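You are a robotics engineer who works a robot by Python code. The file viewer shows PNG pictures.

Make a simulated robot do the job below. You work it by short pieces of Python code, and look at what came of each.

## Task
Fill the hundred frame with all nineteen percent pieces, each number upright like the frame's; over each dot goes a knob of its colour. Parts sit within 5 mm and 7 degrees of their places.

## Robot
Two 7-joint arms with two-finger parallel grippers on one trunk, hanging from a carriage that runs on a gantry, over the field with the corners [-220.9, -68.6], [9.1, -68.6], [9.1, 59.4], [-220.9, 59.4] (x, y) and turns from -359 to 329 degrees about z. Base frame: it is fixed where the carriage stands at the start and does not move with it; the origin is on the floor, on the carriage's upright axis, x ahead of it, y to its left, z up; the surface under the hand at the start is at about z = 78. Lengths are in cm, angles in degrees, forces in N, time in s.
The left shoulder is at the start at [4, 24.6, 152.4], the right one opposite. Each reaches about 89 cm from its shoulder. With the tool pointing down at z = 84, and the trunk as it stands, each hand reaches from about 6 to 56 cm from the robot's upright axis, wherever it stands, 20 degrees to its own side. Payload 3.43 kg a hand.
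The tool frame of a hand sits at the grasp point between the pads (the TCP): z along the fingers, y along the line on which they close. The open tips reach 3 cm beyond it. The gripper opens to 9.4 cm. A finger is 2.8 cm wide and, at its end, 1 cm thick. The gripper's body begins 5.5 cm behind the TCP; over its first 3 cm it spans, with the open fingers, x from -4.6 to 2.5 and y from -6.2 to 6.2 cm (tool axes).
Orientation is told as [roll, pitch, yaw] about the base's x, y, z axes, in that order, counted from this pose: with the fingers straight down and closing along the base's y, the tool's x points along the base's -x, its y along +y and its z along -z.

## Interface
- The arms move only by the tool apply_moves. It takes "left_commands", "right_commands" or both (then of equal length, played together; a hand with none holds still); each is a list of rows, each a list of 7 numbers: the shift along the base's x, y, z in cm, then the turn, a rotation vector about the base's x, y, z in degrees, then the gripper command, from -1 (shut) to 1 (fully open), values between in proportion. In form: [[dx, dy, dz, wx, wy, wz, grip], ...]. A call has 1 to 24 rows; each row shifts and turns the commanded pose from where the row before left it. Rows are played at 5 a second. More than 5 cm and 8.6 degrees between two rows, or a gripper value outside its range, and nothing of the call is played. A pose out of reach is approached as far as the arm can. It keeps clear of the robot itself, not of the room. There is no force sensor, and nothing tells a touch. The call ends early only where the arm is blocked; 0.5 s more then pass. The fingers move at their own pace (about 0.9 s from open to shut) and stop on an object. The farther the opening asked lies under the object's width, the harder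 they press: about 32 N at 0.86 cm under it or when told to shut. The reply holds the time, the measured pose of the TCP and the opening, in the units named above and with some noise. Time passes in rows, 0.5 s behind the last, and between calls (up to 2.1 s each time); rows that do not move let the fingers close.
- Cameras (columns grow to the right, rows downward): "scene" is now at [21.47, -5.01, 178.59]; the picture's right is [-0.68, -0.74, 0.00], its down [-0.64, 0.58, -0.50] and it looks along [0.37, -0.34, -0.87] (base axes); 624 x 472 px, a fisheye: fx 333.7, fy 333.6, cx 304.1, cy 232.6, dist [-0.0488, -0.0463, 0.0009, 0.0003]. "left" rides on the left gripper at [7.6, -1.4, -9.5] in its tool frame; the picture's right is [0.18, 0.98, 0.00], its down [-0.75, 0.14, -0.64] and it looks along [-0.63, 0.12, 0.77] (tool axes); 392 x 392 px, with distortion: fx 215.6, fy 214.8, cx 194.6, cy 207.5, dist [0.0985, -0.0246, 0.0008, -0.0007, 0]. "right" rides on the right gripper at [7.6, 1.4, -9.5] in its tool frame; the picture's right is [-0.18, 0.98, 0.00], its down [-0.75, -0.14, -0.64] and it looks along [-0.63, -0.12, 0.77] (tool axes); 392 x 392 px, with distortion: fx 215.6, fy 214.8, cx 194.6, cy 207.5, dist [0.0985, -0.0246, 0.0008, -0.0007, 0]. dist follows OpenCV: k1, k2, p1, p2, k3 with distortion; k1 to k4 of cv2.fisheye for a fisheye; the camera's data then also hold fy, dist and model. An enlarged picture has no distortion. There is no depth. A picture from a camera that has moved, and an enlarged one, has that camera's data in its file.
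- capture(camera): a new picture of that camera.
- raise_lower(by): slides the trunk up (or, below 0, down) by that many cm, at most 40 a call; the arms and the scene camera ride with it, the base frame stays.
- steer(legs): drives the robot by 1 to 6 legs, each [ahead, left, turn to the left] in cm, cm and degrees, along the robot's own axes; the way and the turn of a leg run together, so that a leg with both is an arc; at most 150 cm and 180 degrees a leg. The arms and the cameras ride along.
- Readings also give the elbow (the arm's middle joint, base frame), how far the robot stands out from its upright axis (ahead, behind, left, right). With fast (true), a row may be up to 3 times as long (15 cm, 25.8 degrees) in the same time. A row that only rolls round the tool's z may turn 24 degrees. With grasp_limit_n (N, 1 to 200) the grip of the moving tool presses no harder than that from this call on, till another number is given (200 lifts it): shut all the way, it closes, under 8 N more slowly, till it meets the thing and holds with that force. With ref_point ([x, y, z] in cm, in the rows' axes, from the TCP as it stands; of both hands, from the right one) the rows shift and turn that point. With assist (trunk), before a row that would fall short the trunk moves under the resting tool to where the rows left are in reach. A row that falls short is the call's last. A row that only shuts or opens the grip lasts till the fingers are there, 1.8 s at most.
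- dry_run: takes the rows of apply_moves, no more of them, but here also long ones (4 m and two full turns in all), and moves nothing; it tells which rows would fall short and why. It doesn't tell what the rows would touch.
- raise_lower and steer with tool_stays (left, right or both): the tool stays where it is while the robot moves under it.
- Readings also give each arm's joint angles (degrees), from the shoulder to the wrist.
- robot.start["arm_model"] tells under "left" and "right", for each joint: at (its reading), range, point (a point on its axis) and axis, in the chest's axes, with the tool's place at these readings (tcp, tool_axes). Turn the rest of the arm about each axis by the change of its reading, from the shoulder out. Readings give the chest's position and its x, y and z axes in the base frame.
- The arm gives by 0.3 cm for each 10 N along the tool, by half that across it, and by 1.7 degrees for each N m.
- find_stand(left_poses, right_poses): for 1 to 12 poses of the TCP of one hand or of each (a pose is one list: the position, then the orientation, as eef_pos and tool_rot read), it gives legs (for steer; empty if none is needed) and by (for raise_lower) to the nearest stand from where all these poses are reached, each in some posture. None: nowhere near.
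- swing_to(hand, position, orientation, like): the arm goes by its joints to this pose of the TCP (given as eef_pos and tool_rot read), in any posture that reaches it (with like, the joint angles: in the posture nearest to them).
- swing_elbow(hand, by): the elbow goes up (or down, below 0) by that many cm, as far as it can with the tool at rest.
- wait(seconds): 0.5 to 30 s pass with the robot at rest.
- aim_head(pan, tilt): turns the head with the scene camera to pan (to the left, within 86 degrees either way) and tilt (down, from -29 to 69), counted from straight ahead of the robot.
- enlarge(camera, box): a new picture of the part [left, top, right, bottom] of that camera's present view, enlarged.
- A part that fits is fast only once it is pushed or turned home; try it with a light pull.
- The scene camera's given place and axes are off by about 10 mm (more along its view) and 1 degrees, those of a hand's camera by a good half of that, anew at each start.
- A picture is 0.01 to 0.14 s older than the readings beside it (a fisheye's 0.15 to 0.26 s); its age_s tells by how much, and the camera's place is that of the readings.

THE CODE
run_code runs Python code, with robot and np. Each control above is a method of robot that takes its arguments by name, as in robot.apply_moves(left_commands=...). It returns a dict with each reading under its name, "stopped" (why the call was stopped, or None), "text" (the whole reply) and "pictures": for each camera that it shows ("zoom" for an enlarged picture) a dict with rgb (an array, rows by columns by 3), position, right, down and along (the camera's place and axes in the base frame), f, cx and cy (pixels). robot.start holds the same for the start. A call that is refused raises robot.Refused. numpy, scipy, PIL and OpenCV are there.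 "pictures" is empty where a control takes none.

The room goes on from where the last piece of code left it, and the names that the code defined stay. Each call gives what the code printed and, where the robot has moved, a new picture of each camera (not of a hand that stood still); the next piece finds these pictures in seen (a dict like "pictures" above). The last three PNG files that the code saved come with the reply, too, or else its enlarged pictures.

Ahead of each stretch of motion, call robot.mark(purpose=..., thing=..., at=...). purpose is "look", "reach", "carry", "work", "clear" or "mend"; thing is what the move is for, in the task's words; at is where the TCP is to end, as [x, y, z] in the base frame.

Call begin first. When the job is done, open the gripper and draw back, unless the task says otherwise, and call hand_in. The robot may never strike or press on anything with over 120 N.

Request:
begin()

```text
The code runs in /workdir/runs/start0.
clock: 0.0
left_eef_pos: [38.87, -4.89, 111.48]
left_tool_rot: [0.0, 0.1, 0.0]
left_opening: 9.42
left_joint angles: [12.5, -6.4, -43.8, 97.8, 11.1, -111.7, 33.7]
left_elbow: [13.46, 18.65, 120.21]
right_eef_pos: [27.02, -28.37, 102.4]
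right_tool_rot: [0.0, -0.1, 0.0]
right_opening: 9.37
right_joint angles: [-21.5, 16.8, -16.4, 120.0, 63.8, -100.0, -41.8]
right_elbow: [-5.36, -33.68, 120.88]
trunk travel left (down, up): [-67.7, 10.4]
robot x, y, heading: [0.36, -0.55, -0.3]
stands out: [44.2, 12.2, 31.0, 40.5]
chest position: [0.02, 0.0, 152.53]
chest axes: [[1.0, 0.0, 0.0], [0.0, 1.0, 0.0], [0.0, 0.0, 1.0]]
head pan, tilt: [-42.5, 60.0]
at 0 s; pictures: scene, right, left
```

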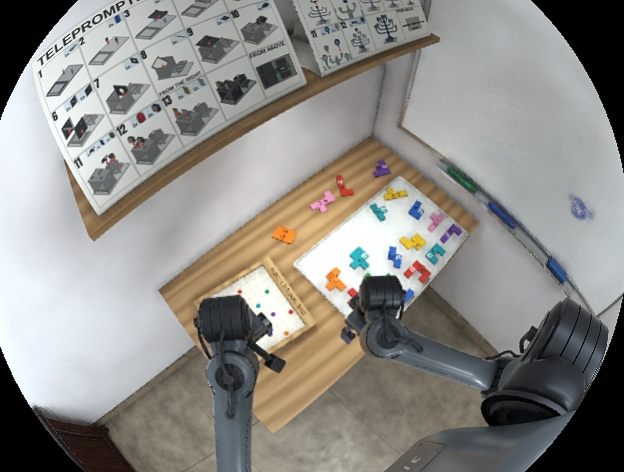

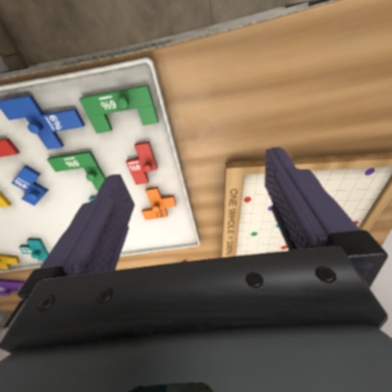

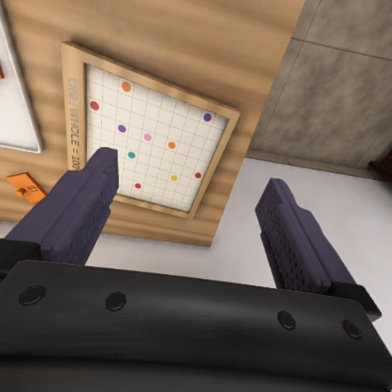

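```python
import json, cv2
from PIL import Image
print(robot.start.keys())
for k,v in robot.start['pictures'].items():
    print(k,{a:(b if a!='rgb' else b.shape) for a,b in v.items()})
print(robot.start['arm_model'])
r=robot.enlarge(camera='scene',box=[270,140,490,320])
z=r['pictures']['zoom']; print({a:(b if a!='rgb' else b.shape) for a,b in z.items()})
r=robot.enlarge(camera='scene',box=[180,240,340,370])
r=robot.enlarge(camera='left',box=[50,30,250,230])
print(r['text'])
```

```text
dict_keys(['stopped', 'text', 'clock', 'left_eef_pos', 'left_tool_rot', 'left_opening', 'left_joint angles', 'left_elbow', 'right_eef_pos', 'right_tool_rot', 'right_opening', 'right_joint angles', 'right_elbow', 'trunk travel left (down, up)', 'robot x, y, heading', 'stands out', 'chest position', 'chest axes', 'head pan, tilt', 'pictures', 'arm_model'])
scene {'position': array([ 21.47,  -5.01, 178.59]), 'right': array([-0.675 , -0.7379,  0.    ]), 'down': array([-0.639 ,  0.5845, -0.5   ]), 'along': array([ 0.3689, -0.3375, -0.866 ]), 'f': 333.7, 'cx': 304.1, 'cy': 232.6, 'fy': 333.6, 'dist': array([-0.0488, -0.0463,  0.0009,  0.0003]), 'model': 'fisheye', 'age_s': 0.235, 'rgb': (472, 624, 3)}
right {'position': array([ 19.47, -26.88, 111.7 ]), 'right': array([ 1.836e-01,  9.830e-01, -3.000e-04]), 'down': array([ 0.7536, -0.1406,  0.6421]), 'along': array([ 0.6312, -0.1181, -0.7666]), 'f': 215.6, 'cx': 194.6, 'cy': 207.5, 'fy': 214.8, 'dist': array([ 0.0985, -0.0246,  0.0008, -0.0007,  0.    ]), 'model': 'radial', 'age_s': 0.03, 'rgb': (392, 392, 3)}
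left {'position': array([ 31.06,  -6.29, 121.06]), 'right': array([-1.844e-01,  9.828e-01, -9.000e-04]), 'down': array([0.7535, 0.1419, 0.642 ]), 'along': array([ 0.6311,  0.1177, -0.7667]), 'f': 215.6, 'cx': 194.6, 'cy': 207.5, 'fy': 214.8, 'dist': array([ 0.0985, -0.0246,  0.0008, -0.0007,  0.    ]), 'model': 'radial', 'age_s': 0.043, 'rgb': (392, 392, 3)}
{'left': {'at': [12.51, -6.43, -43.81, 97.83, 11.1, -111.65, 33.69], 'range': [[-66.0, 170.0], [-23.0, 147.0], [-147.0, 147.0], [2.0, 144.0], [-84.0, 84.0], [-115.0, 115.0], [-172.0, 172.0]], 'point': [[4.0, 17.32, 0.0], [4.0, 24.62, 0.0], [6.19, 23.48, -9.86], [13.44, 18.67, -32.14], [32.86, -0.83, -24.8], [38.9, -4.86, -21.92], [38.9, -4.86, -27.42]], 'axis': [[0.0, -1.0, 0.0], [0.9762, 0.0, 0.2167], [-0.2153, 0.112, 0.9701], [-0.6934, -0.7171, -0.0711], [-0.3069, 0.2047, 0.9295], [-0.5548, -0.832, 0.0], [0.0001, -0.0001, 1.0]], 'slides': [False, False, False, False, False, False, False], 'tcp': [38.9, -4.86, -40.92], 'tool_axes': [[-1.0, 0.0001, 0.0001], [0.0001, 1.0, 0.0001], [-0.0001, 0.0001, -1.0]]}, 'right': {'at': [-21.47, 16.84, -16.44, 120.05, 63.83, -99.96, -41.81], 'range': [[-66.0, 170.0], [-23.0, 147.0], [-147.0, 147.0], [2.0, 144.0], [-84.0, 84.0], [-115.0, 115.0], [-172.0, 172.0]], 'point': [[4.0, -17.32, 0.0], [4.0, -24.62, 0.0], [0.44, -27.56, -9.05], [-5.17, -33.58, -31.51], [21.33, -23.2, -32.44], [27.07, -28.34, -31.09], [27.07, -28.33, -36.59]], 'axis': [[0.0, -1.0, 0.0], [-0.9306, 0.0, 0.366], [-0.3503, -0.2897, -0.8907], [0.365, -0.918, 0.155], [0.1287, -0.1151, -0.985], [-0.6665, -0.7455, 0.0001], [-0.0003, 0.0002, -1.0]], 'slides': [False, False, False, False, False, False, False], 'tcp': [27.06, -28.33, -50.09], 'tool_axes': [[-1.0, -0.0001, 0.0003], [-0.0001, 1.0, 0.0002], [-0.0003, 0.0002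, -1.0]]}}
{'position': array([ 21.47,  -5.01, 178.59]), 'right': array([-0.675 , -0.7379,  0.    ]), 'down': array([-0.639 ,  0.5845, -0.5   ]), 'along': array([ 0.3689, -0.3375, -0.866 ]), 'f': 807.8, 'cx': 85.4, 'cy': 319.9, 'age_s': 0.235, 'rgb': (624, 624, 3)}
2.02 times; it has an f, cx and cy of its own
at 0 s; pictures: 002_zoom.png, 003_zoom.png, 004_zoom.png
```

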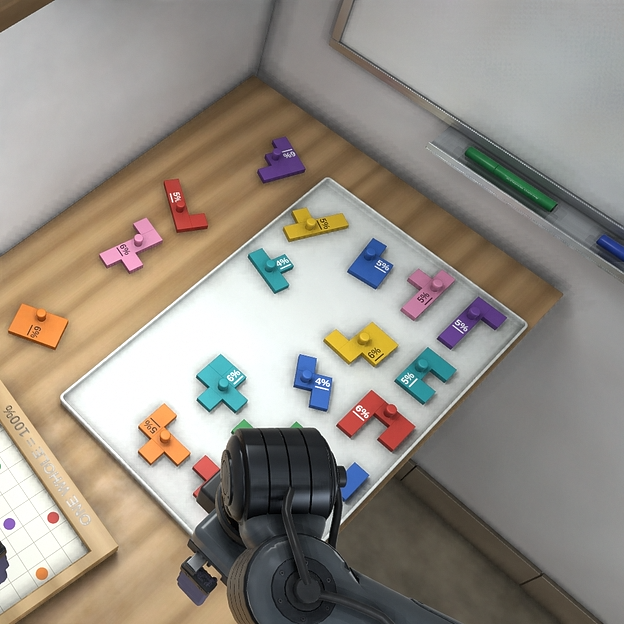

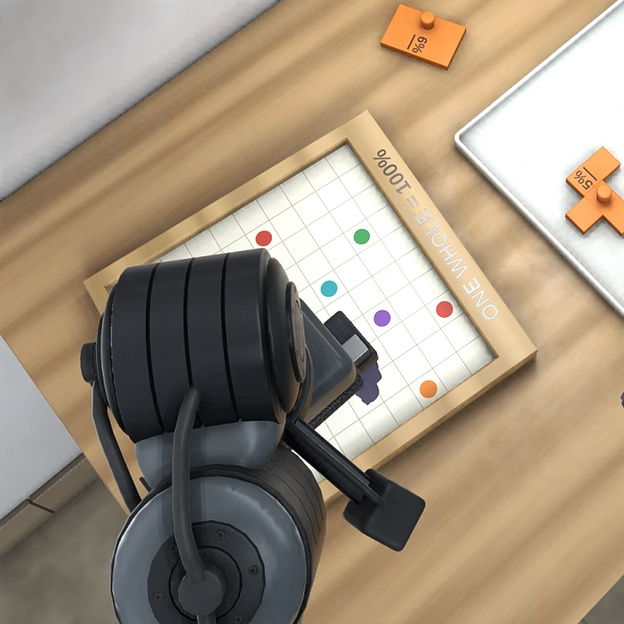

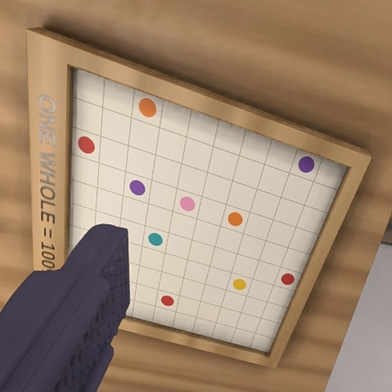

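```python
import os
def pin(p,P):
    P=np.asarray(P,float); d=P-p['position']
    x=d@p['right']; y=d@p['down']; z=d@p['along']
    return x,y,z
def proj(p,P):
    x,y,z=pin(p,P)
    a=x/z; b=y/z
    fy=p.get('fy',p['f'])
    if 'dist' in p and p.get('model')=='fisheye':
        r=np.sqrt(a*a+b*b)+1e-12; th=np.arctan(r); k=p['dist']
        td=th*(1+k[0]*th**2+k[1]*th**4+k[2]*th**6+k[3]*th**8)
        a=a*td/r; b=b*td/r
    elif 'dist' in p:
        k1,k2,p1,p2,k3=p['dist']; r2=a*a+b*b; s=1+k1*r2+k2*r2**2+k3*r2**3
        a,b=a*s+2*p1*a*b+p2*(r2+2*a*a), b*s+p1*(r2+2*b*b)+2*p2*a*b
    return np.stack([p['cx']+p['f']*a,p['cy']+fy*b],-1)
def ray(p,uv):
    uv=np.asarray(uv,float); fy=p.get('fy',p['f'])
    K=np.array([[p['f'],0,p['cx']],[0,fy,p['cy']],[0,0,1]])
    pts=uv.reshape(-1,1,2)
    if p.get('model')=='fisheye': n=cv2.fisheye.undistortPoints(pts,K,np.array(p['dist']))
    elif 'dist' in p: n=cv2.undistortPoints(pts,K,np.array(p['dist']))
    else: n=np.stack([(pts[...,0]-p['cx'])/p['f'],(pts[...,1]-p['cy'])/fy],-1)
    n=n.reshape(uv.shape)
    return n[...,0:1]*p['right']+n[...,1:2]*p['down']+p['along']
def hit(p,uv,z):
    d=ray(p,uv); t=(z-p['position'][2])/d[...,2:3]
    return p['position']+t*d
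def ortho(ps,x0,x1,y0,y1,z,s=20):
    # image: up = +x, left = +y
    if isinstance(ps,dict): ps=[ps]
    xs=x1-(np.arange(int((x1-x0)*s))+.5)/s; ys=y1-(np.arange(int((y1-y0)*s))+.5)/s
    X,Y=np.meshgrid(xs,ys,indexing='ij'); P=np.stack([X,Y,np.full_like(X,z)],-1)
    out=np.zeros(X.shape+(3,),np.uint8); best=np.full(X.shape,-1e9)
    for p in ps:
        uv=proj(p,P).astype(np.float32); h,w=p['rgb'].shape[:2]
        m=np.minimum(np.minimum(uv[...,0],w-1-uv[...,0]),np.minimum(uv[...,1],h-1-uv[...,1]))
        m=np.where(pin(p,P)[2]>0,m,-1)
        im=cv2.remap(np.ascontiguousarray(p['rgb']),uv[...,0],uv[...,1],cv2.INTER_CUBIC)
        ok=(m>0)&(m>best); out[ok]=im[ok]; best[ok]=m[ok]
    return out
def grid(im,x1,y1,s,step=5):
    im=im.copy(); h,w=im.shape[:2]
    for x in np.arange(np.floor(x1/step)*step,x1-h/s,-step):
        r=int((x1-x)*s); cv2.line(im,(0,r),(12,r),(255,0,0),1); cv2.putText(im,'%g'%x,(14,r+4),0,0.45,(255,0,0),1)
    for y in np.arange(np.floor(y1/step)*step,y1-w/s,-step):
        c=int((y1-y)*s); cv2.line(im,(c,0),(c,12),(255,0,0),1); cv2.putText(im,'%g'%y,(c-10,26),0,0.45,(255,0,0),1)
    return im
def save(im,n): Image.fromarray(im).save(n)
def zoom(cam,box): return robot.enlarge(camera=cam,box=[int(b) for b in box])['pictures']['zoom']
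S0=[]
for u in range(170,480,80):
    for v in range(130,350,80):
        S0.append(zoom('scene',[u,v,u+104,v+104]))
im=ortho(S0,10,70,-80,15,78.5,14); save(grid(im,70,15,14),'o.png')
```

```text
at 0 s; pictures: o.png
```

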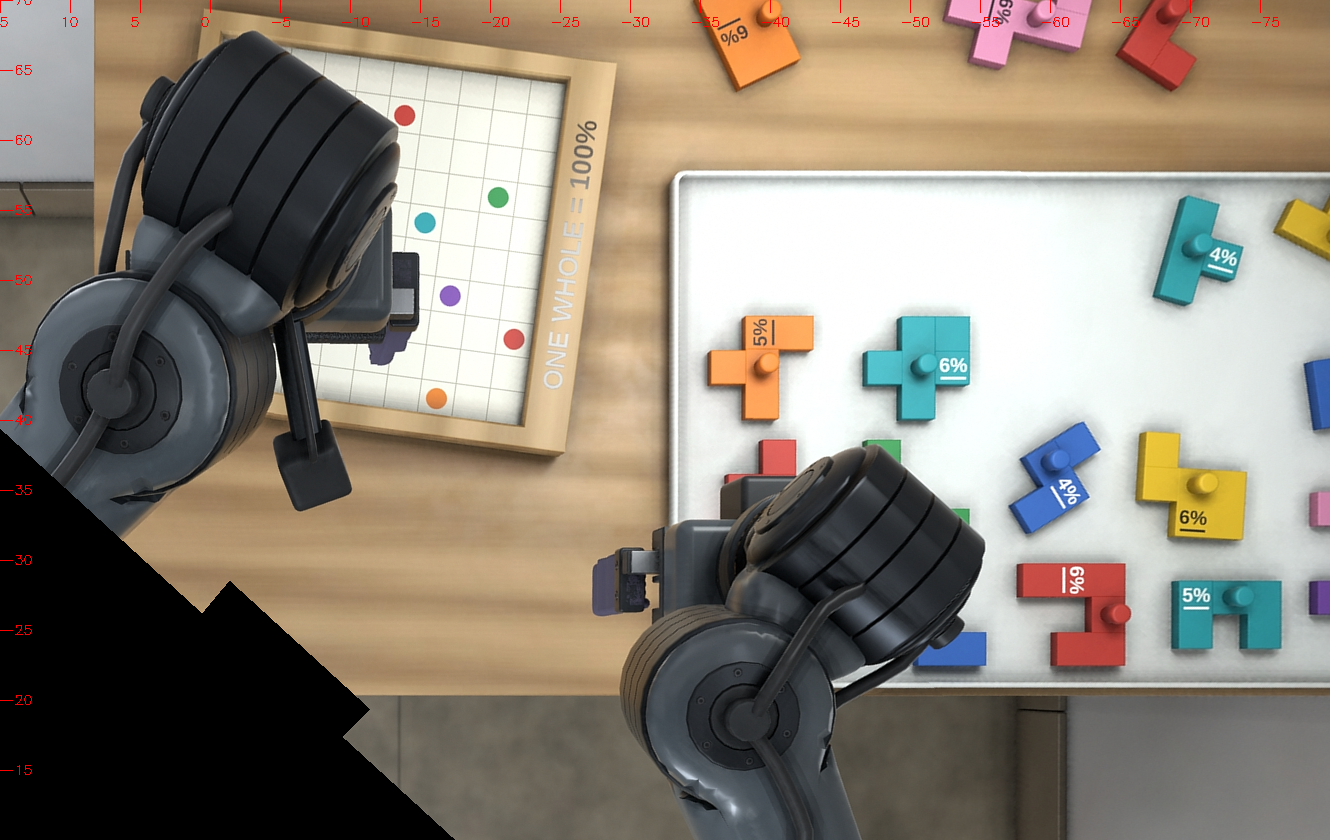

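```python
im=ortho(S0,15,85,-100,10,78.5,14); save(grid(im,85,10,14),'o.png')
R0=[];L0=[]
for u in range(0,330,55):
    for v in range(50,240,55):
        R0.append(zoom('right',[u,v,u+66,v+66]))
for u in range(0,230,55):
    for v in range(20,200,55):
        L0.append(zoom('left',[u,v,u+66,v+66]))
im=ortho(R0,15,70,-85,0,78.5,14); save(grid(im,70,0,14),'o2.png')
im=ortho(L0,30,75,-45,10,78.5,18); save(grid(im,75,10,18),'o3.png')
```

```text
at 0 s; pictures: o.png, o2.png, o3.png
```

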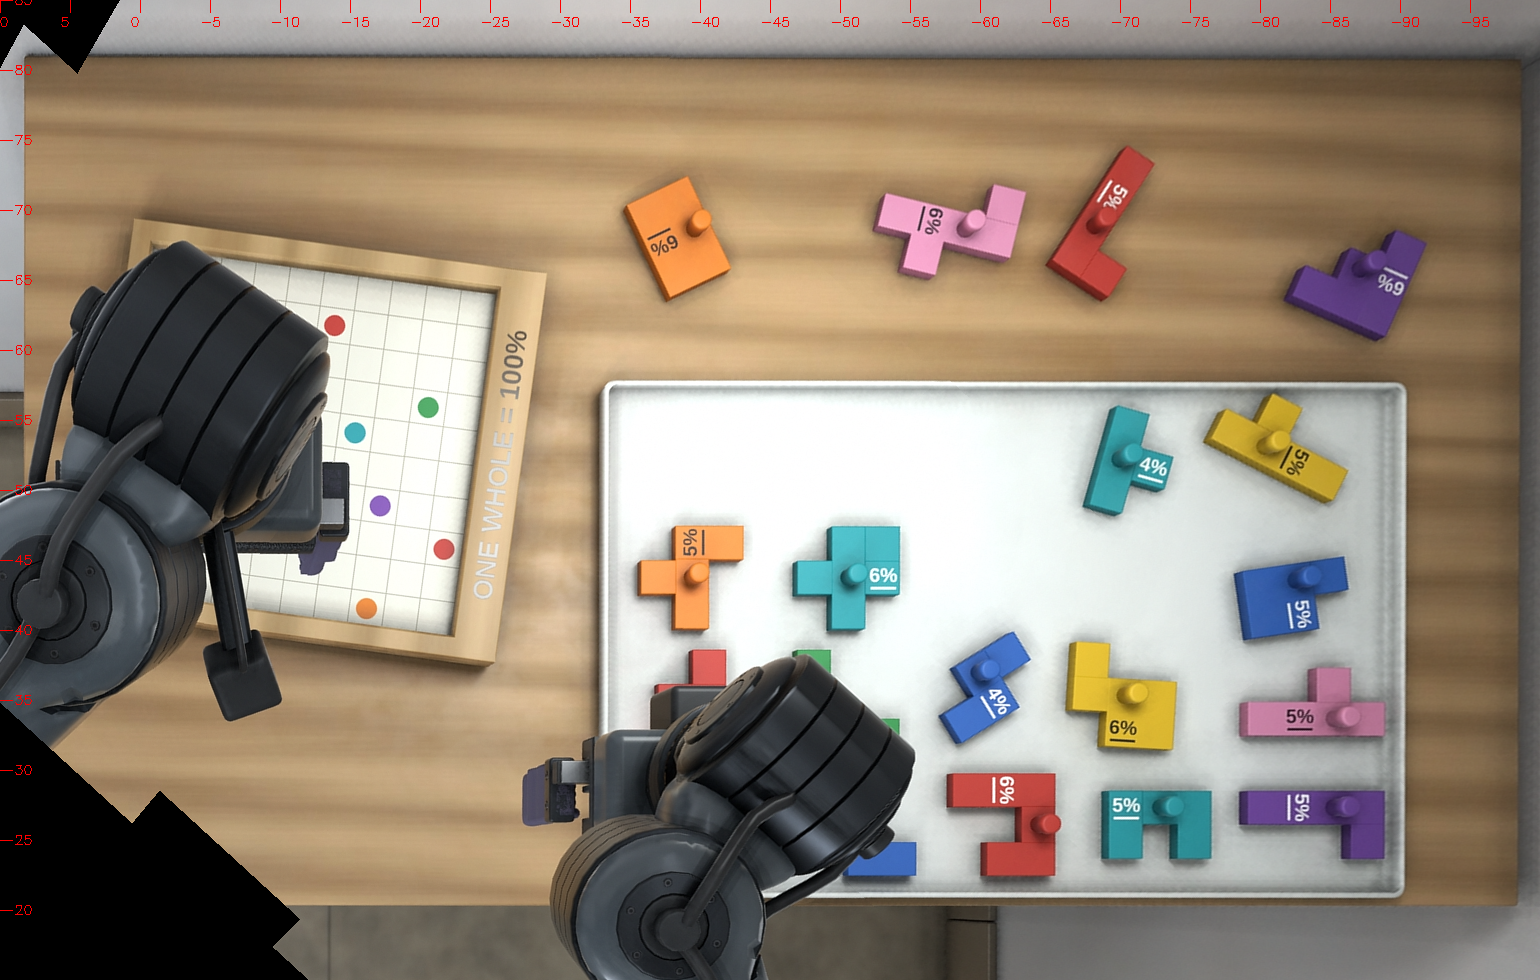

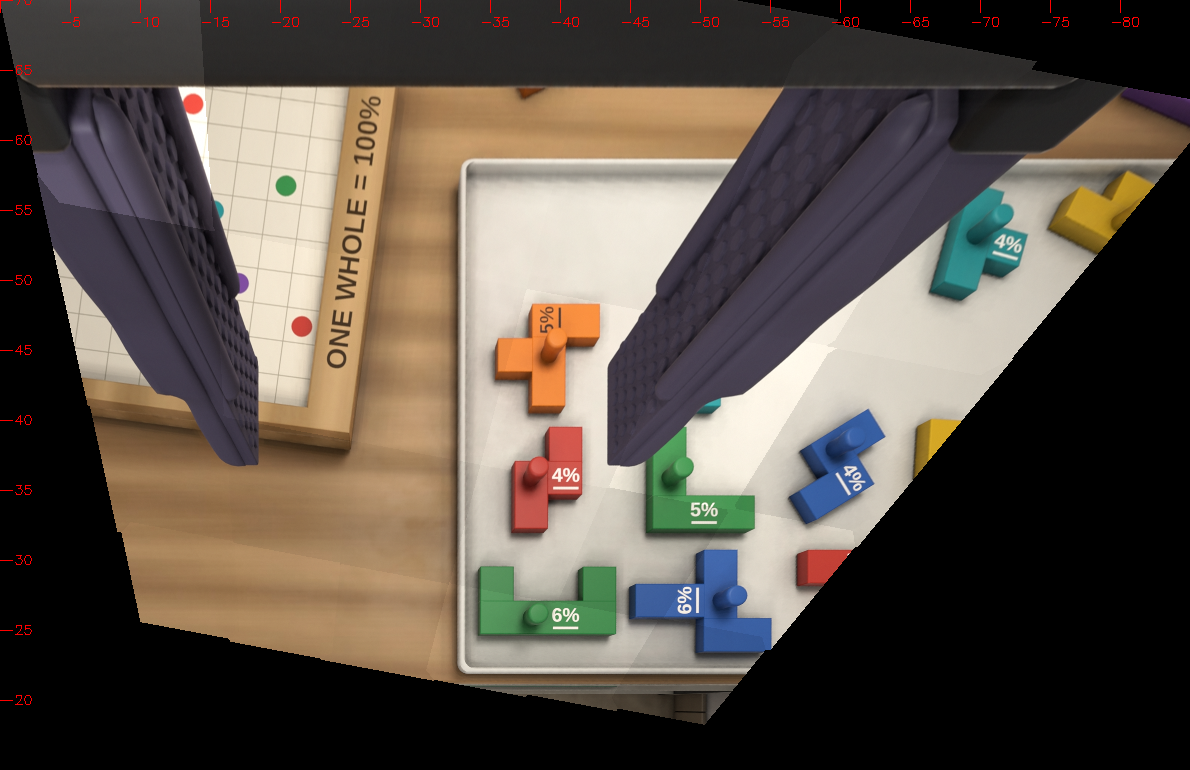

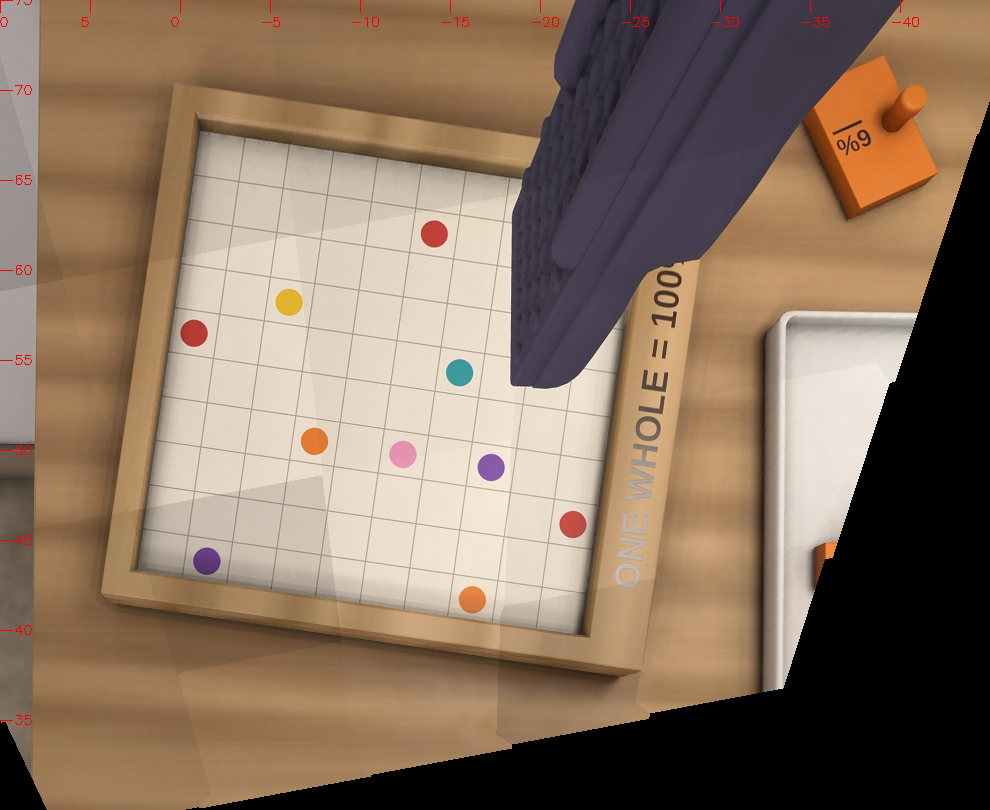

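```python
cs=[(68,-38),(68,-58),(69,-68),(65,-87),(52,-70),(53,-81),(43,-82),(36,-60),(35,-70),(34,-84),(26,-62),(27,-84)]
tiles=[]
for x,y in cs:
    u,v=proj(robot.start['pictures']['scene'],[x,y,79])
    z=zoom('scene',[u-30,v-30,u+30,v+30])
    tiles.append(ortho(z,x-7,x+7,y-7,y+7,79,26))
im=np.vstack([np.hstack(tiles[i:i+4]) for i in range(0,12,4)]); save(im,'o.png')
print(z['f'],z['rgb'].shape)
```

```text
2327.8 (624, 624, 3)
at 0 s; pictures: o.png
```

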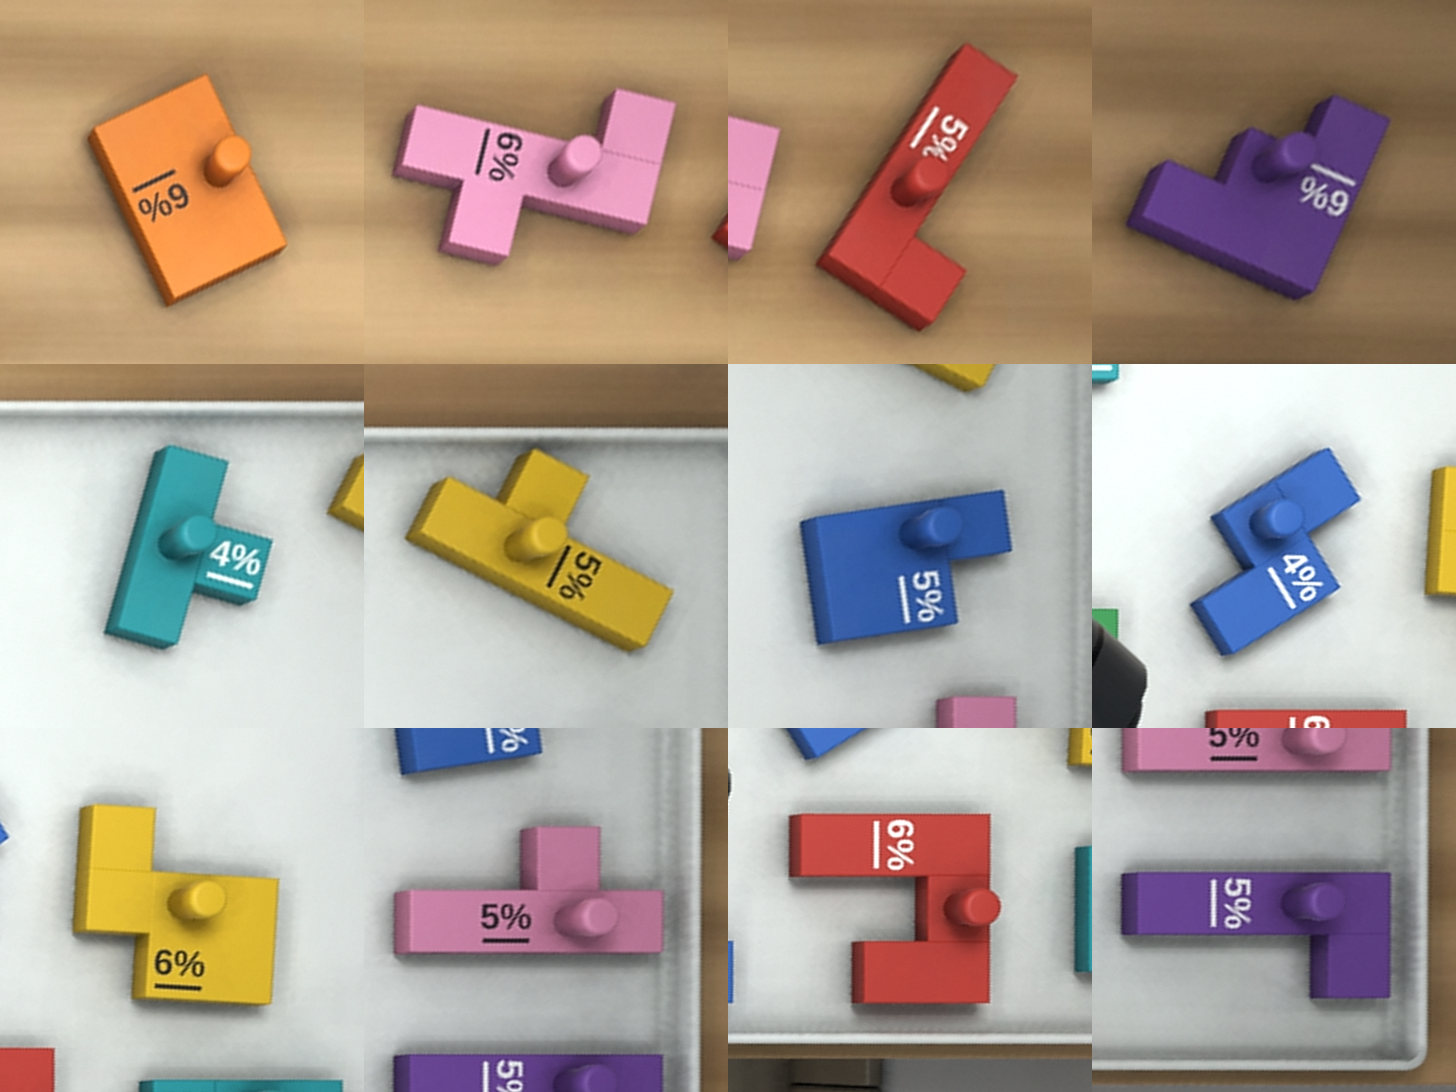

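```python
PD={ # name: (rows, approx knob xy, phi of the number's up direction)
'orange6':(['##','K#','##'],(68.6,-39.5),-155),
'pink6':(['##.','.K.','.##','.#.'],(68.6,-58.9),-103),
'red5':(['...#','##K#'],(68.8,-68.2),-123),
'purple6':(['###','#K.','#..'],(65.7,-87),155),
'teal4':(['#.','K#','#.'],(52.2,-70),-15),
'yellow5':(['.#','.#','#K','.#'],(53.1,-80.4),-117),
'orange5':(['.#.','#K#','..#'],(43.7,-39.3),90),
'teal6':(['.##','#K#','.#.'],(43.7,-50.5),0),
'blue5':(['#.','K#','##'],(43.5,-82.6),-82),
'blue4':(['#.','K#','.#'],(36.8,-59.9),-60),
'yellow6':(['#..','#K#','.##'],(35.3,-70.3),-2),
'pink5':(['..#.','##K#'],(33.6,-85.2),0),
'red6':(['#K#','#.#','#..'],(26,-64),-90),
'teal5':(['#K#','#.#'],(27.2,-72.7),0),
'purple5':(['##','K.','#.','#.'],(27.2,-85.2),-90),
'red4':(['.#','K#','#.'],(35,-38),0),
'green5':(['#..','K..','###'],(35,-48),0),
'green6':(['#..#','#K##'],(25.3,-38),0),
'blue6':(['.#.','.#.','#K#','#..'],(26.3,-51.5),90)}
def cells(n):
    rows=PD[n][0]; k=[(r,c) for r,s in enumerate(rows) for c,ch in enumerate(s) if ch=='K'][0]
    return [(r-k[0],c-k[1]) for r,s in enumerate(rows) for c,ch in enumerate(s) if ch!='.']
CELLS={n:cells(n) for n in PD}
print(sum(len(v) for v in CELLS.values()), all(len(CELLS[n])==int(n[-1]) for n in PD))
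DOTS={(1,0):'purple',(7,0):'orange',(9,2):'red',(7,3):'purple',(5,3):'pink',(3,3):'orange',(6,5):'teal',(0,5):'red',(2,6):'yellow',(5,8):'red',(8,6):'green'}
pl={}
for n in PD:
    for r in range(10):
        for c in range(10):
            cs=[(r+a,c+b) for a,b in CELLS[n]]
            if not all(0<=a<10 and 0<=b<10 for a,b in cs): continue
            if any(q in DOTS and (q!=(r,c) or DOTS[q]!=n[:-1]) for q in cs): continue
            pl[(n,r,c)]=cs+[n]
X={}
for k,v in pl.items():
    for e in v: X.setdefault(e,set()).add(k)
def solve(X,sol):
    if not X: yield list(sol); return
    c=min(X,key=lambda c:len(X[c]))
    for r in list(X[c]):
        sol.append(r); cols=[]
        for j in pl[r]:
            for i in X[j]:
                for k in pl[i]:
                    if k!=j: X[k].remove(i)
            cols.append(X.pop(j))
        yield from solve(X,sol)
        for j in reversed(pl[r]):
            X[j]=cols.pop()
            for i in X[j]:
                for k in pl[i]:
                    if k!=j: X[k].add(i)
        sol.pop()
sols=list(solve(X,[])); print(len(X),len(sols))
for s in sols[:3]:
    g=[['']*10 for _ in range(10)]
    for n,r,c in s:
        for a,b in CELLS[n]: g[r+a][c+b]=n[:2]+n[-1]+('*' if (a,b)==(0,0) else ' ')
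    print('\n'.join(' '.join(r) for r in g)); print(s)
```

```text
100 True
119 1
pu5  pu5  te6  te6  re6  re6* re6  te5  te5* te5 
pu5* te6  te6* te6  re6  ye6  re6  te5  bl4  te5 
pu5  bl6  te6  or5  re6  ye6  ye6* ye6  bl4* bl4 
pu5  bl6  or5  or5* or5  gr6  ye6  ye6  gr6  bl4 
bl6  bl6* bl6  pi5  or5  gr6  gr6* gr6  gr6  re4 
bl6  pi5  pi5  pi5* pi5  te4  pi6  pi6  re4* re4 
or6  or6  pu6  pu6  pu6  te4* te4  pi6* re4  ye5 
or6* or6  pu6  pu6* bl5  te4  gr5  pi6  pi6  ye5 
or6  or6  pu6  re5  bl5* bl5  gr5* pi6  ye5  ye5*
re5  re5  re5* re5  bl5  bl5  gr5  gr5  gr5  ye5 
[('orange6', 7, 0), ('orange5', 3, 3), ('red5', 9, 2), ('purple6', 7, 3), ('teal4', 6, 5), ('pink5', 5, 3), ('red6', 0, 5), ('red4', 5, 8), ('yellow5', 8, 9), ('green5', 8, 6), ('yellow6', 2, 6), ('blue6', 4, 1), ('purple5', 1, 0), ('teal6', 1, 2), ('teal5', 0, 8), ('green6', 4, 6), ('blue4', 2, 8), ('pink6', 6, 7), ('blue5', 8, 4)]
at 0 s; pictures: none, as the robot has not moved
```

```python
SOL={n:(r,c) for n,r,c in sols[0]}
a=zoom('right',[125,170,191,236]); b=zoom('right',[75,70,175,170]); c=zoom('left',[0,155,66,221]); d=zoom('left',[55,35,121,101]);e=zoom('left',[185,90,251,156]); f=zoom('right',[215,140,281,206])
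save(cv2.resize(np.vstack([np.hstack([a['rgb'],b['rgb'],c['rgb']]),np.hstack([d['rgb'],e['rgb'],f['rgb']])]),None,fx=1.3,fy=1.3,interpolation=cv2.INTER_CUBIC),'o.png')
print({k:v for k,v in a.items() if k!='rgb'})
sc=robot.capture(camera='scene'); save(cv2.resize(sc['pictures']['scene']['rgb'],None,fx=2.2,fy=2.2,interpolation=cv2.INTER_CUBIC),'o2.png')
print(sc['text'])
```

```text
{'position': array([ 19.47, -26.88, 111.7 ]), 'right': array([ 1.836e-01,  9.830e-01, -3.000e-04]), 'down': array([ 0.7536, -0.1406,  0.6421]), 'along': array([ 0.6312, -0.1181, -0.7666]), 'f': 1278.3, 'cx': 410.8, 'cy': 222.6, 'age_s': 0.03}
taken
at 0 s; pictures: o.png, o2.png
```

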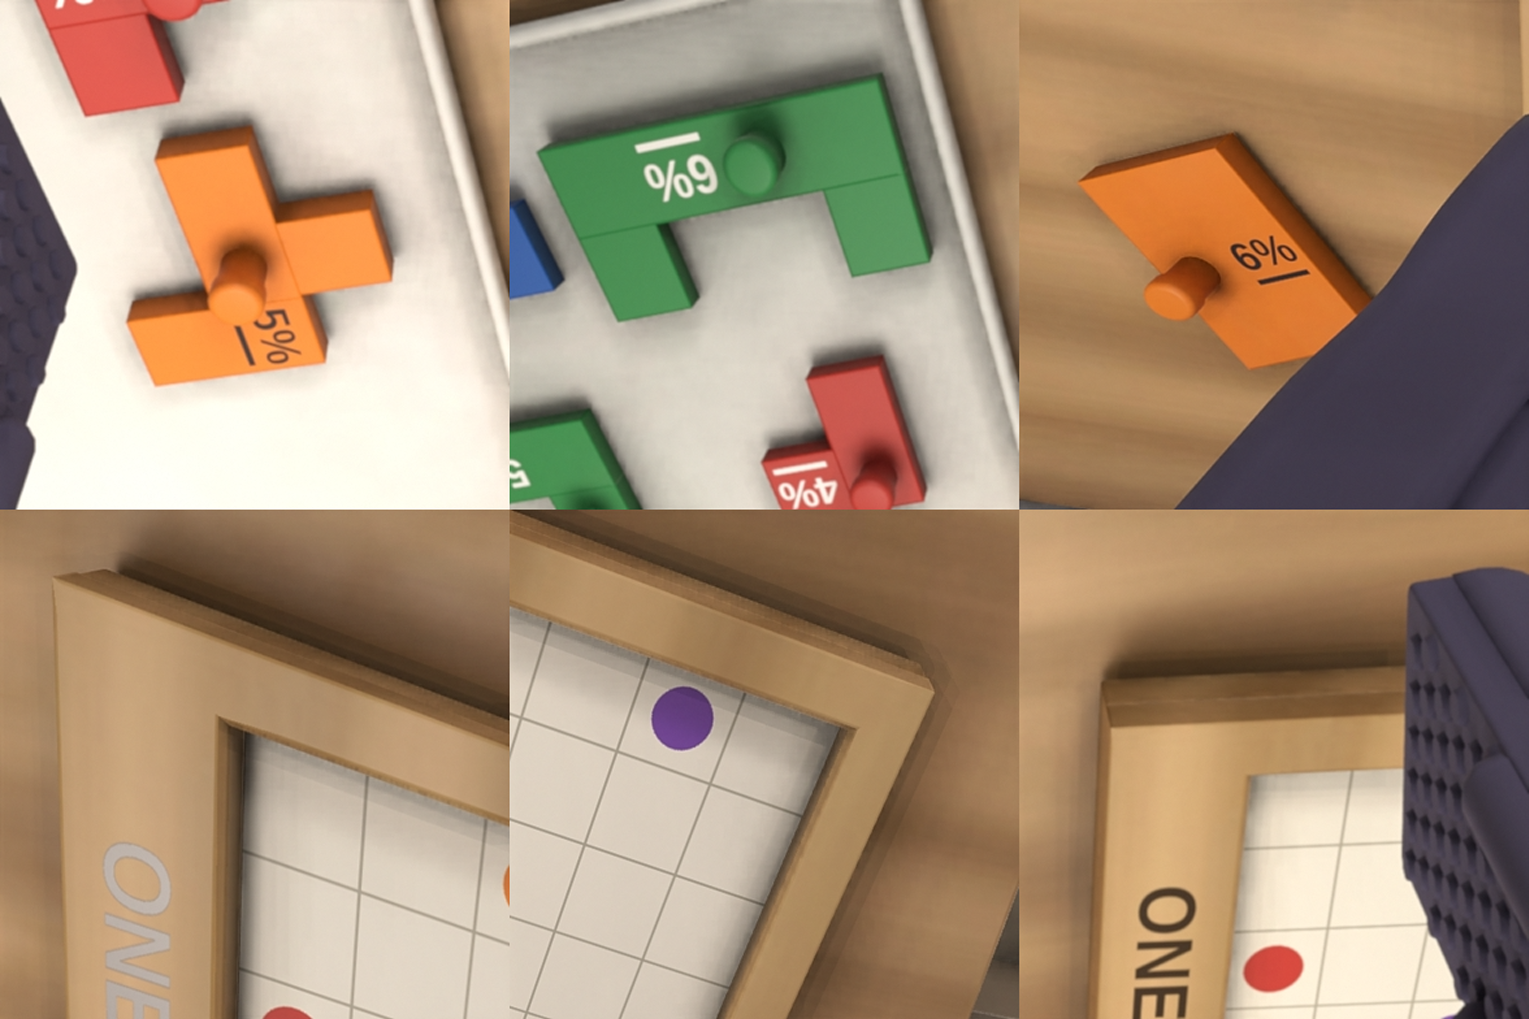

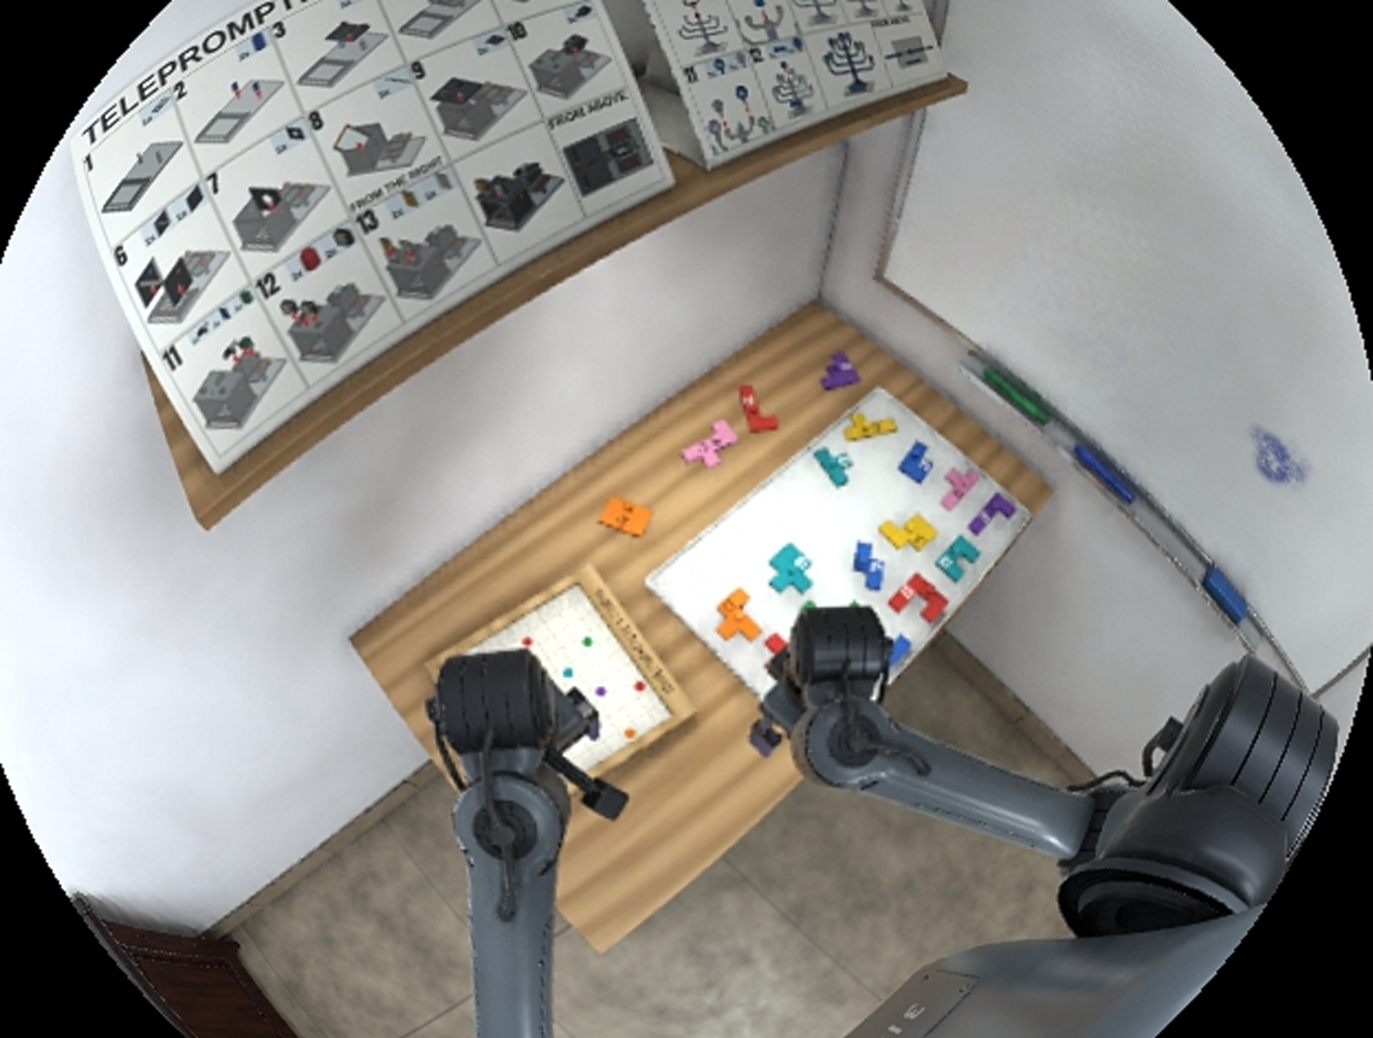

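```python
from scipy.optimize import least_squares
from scipy.spatial.transform import Rotation as Rot
from scipy.ndimage import map_coordinates, gaussian_filter, gaussian_filter1d
SC=robot.start['pictures']['scene']
for nm,uv in dict(shL=(205,522),shR=(967,86),ledgeA=(960,368),ledgeB=(1250,650),wb=(878,275)).items():
    print(nm,[np.round(hit(SC,np.array(uv)/2.2,z),1).tolist() for z in (90,100,120,130,140,150)])
def Rz(a): a=np.radians(a); return np.array([[np.cos(a),-np.sin(a),0],[np.sin(a),np.cos(a),0],[0,0,1]])
def loc2w(pose,rc,pitch=2.5):
    # pose: x,y,z,phi ; rc: (row, col) in cells (up direction = phi)
    rc=np.asarray(rc,float); a=np.radians(pose[3]); up=np.array([np.cos(a),np.sin(a),0]); rt=np.array([np.sin(a),-np.cos(a),0])
    return np.asarray(pose[:3])+pitch*(-rc[...,0:1]*up+rc[...,1:2]*rt)
def gridmeas(ps,pose,rng=0.5,projf=proj,occ=None,step=0.25):
    # frame pose is of the grid's centre; returns list of (pic index, local point, local dir, uv)
    out=[]
    pts=[];dirs=[]
    for i in range(1,10):
        for t in np.arange(0.3,9.75,step):
            if min(t%1,1-t%1)<0.15: continue
            pts.append((i-5,t-5));dirs.append((0,1)); pts.append((t-5,i-5));dirs.append((1,0))
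    pts=np.array(pts);dirs=np.array(dirs,float); nrm=dirs[:,::-1]
    offs=np.arange(-rng,rng+1e-6,0.01); al=np.linspace(-0.15,0.15,7)
    for k,p in enumerate(ps):
        g=p['rgb'].astype(float).mean(2); h,w=g.shape
        Q=pts[:,None,None,:]+nrm[:,None,None,:]*offs[None,:,None,None]/2.5+dirs[:,None,None,:]*al[None,None,:,None]/2.5
        uv=projf(p,loc2w(pose,Q))
        ok=(uv[...,0].min((1,2))>1)&(uv[...,0].max((1,2))<w-2)&(uv[...,1].min((1,2))>1)&(uv[...,1].max((1,2))<h-2)
        for j in np.where(ok)[0]:
            v=map_coordinates(g,[uv[j,...,1],uv[j,...,0]],order=1).mean(1)
            if np.median(v)<120: continue
            s=gaussian_filter1d(v,2.5,mode='nearest'); bg=np.median(v); i=np.argmin(s)
            if i<12 or i>len(offs)-13: continue
            dep=min(s[i-12],s[i+12])-s[i]
            if dep<10 or abs(s[i-12]-s[i+12])>0.5*dep: continue
            wv=np.clip((s[i-12]+s[i+12])/2-s[i-10:i+11]-dep*0.3,0,None); o=(wv*offs[i-10:i+11]).sum()/wv.sum()
            out.append((k,pts[j],dirs[j],projf(p,loc2w(pose,pts[j]+nrm[j]*o/2.5))))
    return out
def w2loc(pose,P,pitch=2.5):
    a=np.radians(pose[3]); up=np.array([np.cos(a),np.sin(a),0]); rt=np.array([np.sin(a),-np.cos(a),0]); d=P-np.asarray(pose[:3])
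    return np.stack([-(d@up),d@rt],-1)/pitch
def fitgrid(ps,pose,tilt=True,rngs=(0.6,0.3),step=0.25):
    pose=np.array(pose,float)
    for rng in rngs:
        M=gridmeas(ps,pose,rng,step=step)
        D=np.array([ray(ps[k],uv) for k,_,_,uv in M]); C=np.array([ps[k]['position'] for k,*_ in M]); L=np.array([m[1] for m in M]); N=np.array([m[2][::-1] for m in M])
        def res(v):
            d=Rot.from_rotvec(np.radians([v[4],v[5],0])).apply(D) if tilt else D
            P=C+d*((v[2]-C[:,2])/d[:,2])[:,None]
            return ((w2loc(v[:4],P)-L)*N).sum(1)*2.5
        if rng==rngs[-1] and tilt: s=least_squares(res,np.r_[pose,0,0],loss='soft_l1',f_scale=0.02); full=s.x; fr=s.fun
        s=least_squares(lambda v:res(np.r_[v,0,0]),pose,loss='soft_l1',f_scale=0.02); pose=s.x
    print(len(M),'pose',pose.round(3),'rms',np.median(abs(s.fun)).round(4), ('tilt',full.round(3),np.median(abs(fr)).round(4)) if tilt else '')
    return pose,M
FL,ML=fitgrid(L0,[54.1,-11.65,78.5,82])
FS,MS=fitgrid(S0,[53.7,-11.65,78.5,82])
FR_,MR=fitgrid(R0,[54.5,-11.4,78.5,82])
```

```text
shL [[109.8, 18.7, 90.0], [99.9, 16.1, 100.0], [79.9, 10.7, 120.0], [69.9, 8.0, 130.0], [60.0, 5.3, 140.0], [50.0, 2.7, 150.0]]
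shR [[109.9, -212.6, 90.0], [99.9, -189.1, 100.0], [80.0, -142.3, 120.0], [70.0, -118.9, 130.0], [60.0, -95.4, 140.0], [50.0, -72.0, 150.0]]
ledgeA [[46.5, -95.9, 90.0], [43.6, -85.6, 100.0], [38.0, -65.1, 120.0], [35.2, -54.8, 130.0], [32.4, -44.6, 140.0], [29.5, -34.3, 150.0]]
ledgeB [[-29.8, -95.6, 90.0], [-24.0, -85.3, 100.0], [-12.5, -64.9, 120.0], [-6.7, -54.7, 130.0], [-0.9, -44.5, 140.0], [4.9, -34.2, 150.0]]
wb [[70.6, -103.3, 90.0], [65.1, -92.2, 100.0], [54.0, -70.0, 120.0], [48.4, -58.9, 130.0], [42.9, -47.8, 140.0], [37.3, -36.7, 150.0]]
648 pose [ 53.803 -11.735  78.178  81.772] rms 0.0148 ('tilt', array([ 53.889, -12.232,  78.301,  81.901,  -0.658,  -0.129]), np.float64(0.0024))
520 pose [ 53.802 -11.641  77.142  82.377] rms 0.0091 ('tilt', array([ 5.3778e+01, -1.1670e+01,  7.7133e+01,  8.2379e+01, -1.6000e-02,
        1.4000e-02]), np.float64(0.009))
180 pose [ 54.925 -11.149  77.833  82.428] rms 0.0037 ('tilt', array([ 5.4906e+01, -1.1148e+01,  7.7747e+01,  8.2404e+01, -1.1000e-02,
        8.8000e-02]), np.float64(0.0021))
at 0 s; pictures: none, as the robot has not moved
```

```python
AM=robot.start['arm_model']
def rod(ax,a):
    K=np.array([[0,-ax[2],ax[1]],[ax[2],0,-ax[0]],[-ax[1],ax[0],0]]); return np.eye(3)+np.sin(a)*K+(1-np.cos(a))*K@K
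def fk(q,h='right'):
    m=AM[h]; R=np.eye(3); t=np.zeros(3); pts=[]; axs=[]
    for i in range(7):
        ax=np.array(m['axis'][i]); ax=ax/np.linalg.norm(ax); p=np.array(m['point'][i])
        pts.append(R@p+t); axs.append(R@ax)
        Ri=rod(ax,np.radians(q[i]-m['at'][i])); t=R@(p-Ri@p)+t; R=R@Ri
    return R@np.array(m['tcp'])+t, R@np.array(m['tool_axes']).T, np.array(pts), np.array(axs)
LO=np.array(AM['right']['range'])[:,0]; HI=np.array(AM['right']['range'])[:,1]
def ik(P,h='right',q0=None):
    q0=np.array(AM[h]['at'] if q0 is None else q0)[:6]; mid=(LO+HI)[:6]/2; hw=(HI-LO)[:6]/2
    def f(q):
        p,R,_,_=fk(np.r_[q,0],h); return np.r_[p-P,R[:2,2]*40,(R[2,2]+1)*20,0.3*((q-mid)/hw)**5]
    s=least_squares(f,np.clip(q0,LO[:6]+1,HI[:6]-1),bounds=(LO[:6],HI[:6]),max_nfev=40)
    q=s.x; p,R,pts,_=fk(np.r_[q,0],h)
    yaw0=np.degrees(np.arctan2(-R[1,0],-R[0,0]))
    return q,np.linalg.norm(s.fun[:6]),min((q-LO[:6]).min(),(HI[:6]-q).min()),yaw0,pts[3]
F0=np.array([54.2,-11.5,78.2,82.3])
tg={n:loc2w(F0,np.array(SOL[n])-4.5)[:2] for n in PD}
test=[PD[n][1] for n in ['purple6','pink6','orange6','green6','blue6','purple5','red4']]+[tg[n] for n in ['teal5','purple5','yellow5','orange6']]
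import time; t0=time.time()
for st in [(8,-22,0),(8,-26,15),(8,-28,30),(5,-30,40),(8,-32,45)]:
  for cz in (128,136,144):
    o=[]
    for p in test:
        P=Rz(-st[2])@(np.array([p[0],p[1],84.])-[st[0],st[1],cz]); q,e,m,y0,el=ik(P); o.append('%4.0f%s'%(m,'!' if e>0.15 else ' '))
    print(st,cz,''.join(o))
print(time.time()-t0)
print(robot.find_stand(right_poses=[[p[0],p[1],84,0,0,0] for p in test]))
```

```text
(8, -22, 0) 128    9!  21   17    4    4    7    9    0!   0!   9    7 
(8, -22, 0) 136    8!  36   26   18   18   19   21    0!   0!  13   19 
(8, -22, 0) 144    8!   9!  13   31   25   29   30    0!   0!   4!  20 
(8, -26, 15) 128   29   12   11    1    0!   6    8    0!   4   13    6 
(8, -26, 15) 136   27   27   28   16    0   18   21    0!   5   22   19 
(8, -26, 15) 144    8!  29   31   27   16   26   28    0!   3   22   24 
(8, -28, 30) 128   21    8    8    0!   0!   6    3   15   10    9    6 
(8, -28, 30) 136   33   21   20   14    0!  17   17   12   12   22   18 
(8, -28, 30) 144    9!  29   26   23    5   29   28    8!  15   30   25 
(5, -30, 40) 128   23    9    8    0!   0!   6    3   21   10    9    6 
(5, -30, 40) 136   31   21   20   13    0!  17   17   22   16   21   18 
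(5, -30, 40) 144    9!  33   25   21    4   23   27    8!  20   29   24 
(8, -32, 45) 128   15    7    6    0!   0!   5    0   18    9    7    6 
(8, -32, 45) 136   33   19   19   13   11   17   15   26   17   20   18 
(8, -32, 45) 144   29   29   23   24   16   12   23    9!  22   25   26 
23.08790612220764
{'stopped': None, 'text': 'legs: [[9.08, -52.5, 0.0], [0.0, 0.0, 90.0]]\nby: -20.0', 'legs': [[9.08, -52.5, 0.0], [0.0, 0.0, 90.0]], 'by': -20.0, 'pictures': {}}
at 0 s; pictures: scene
```

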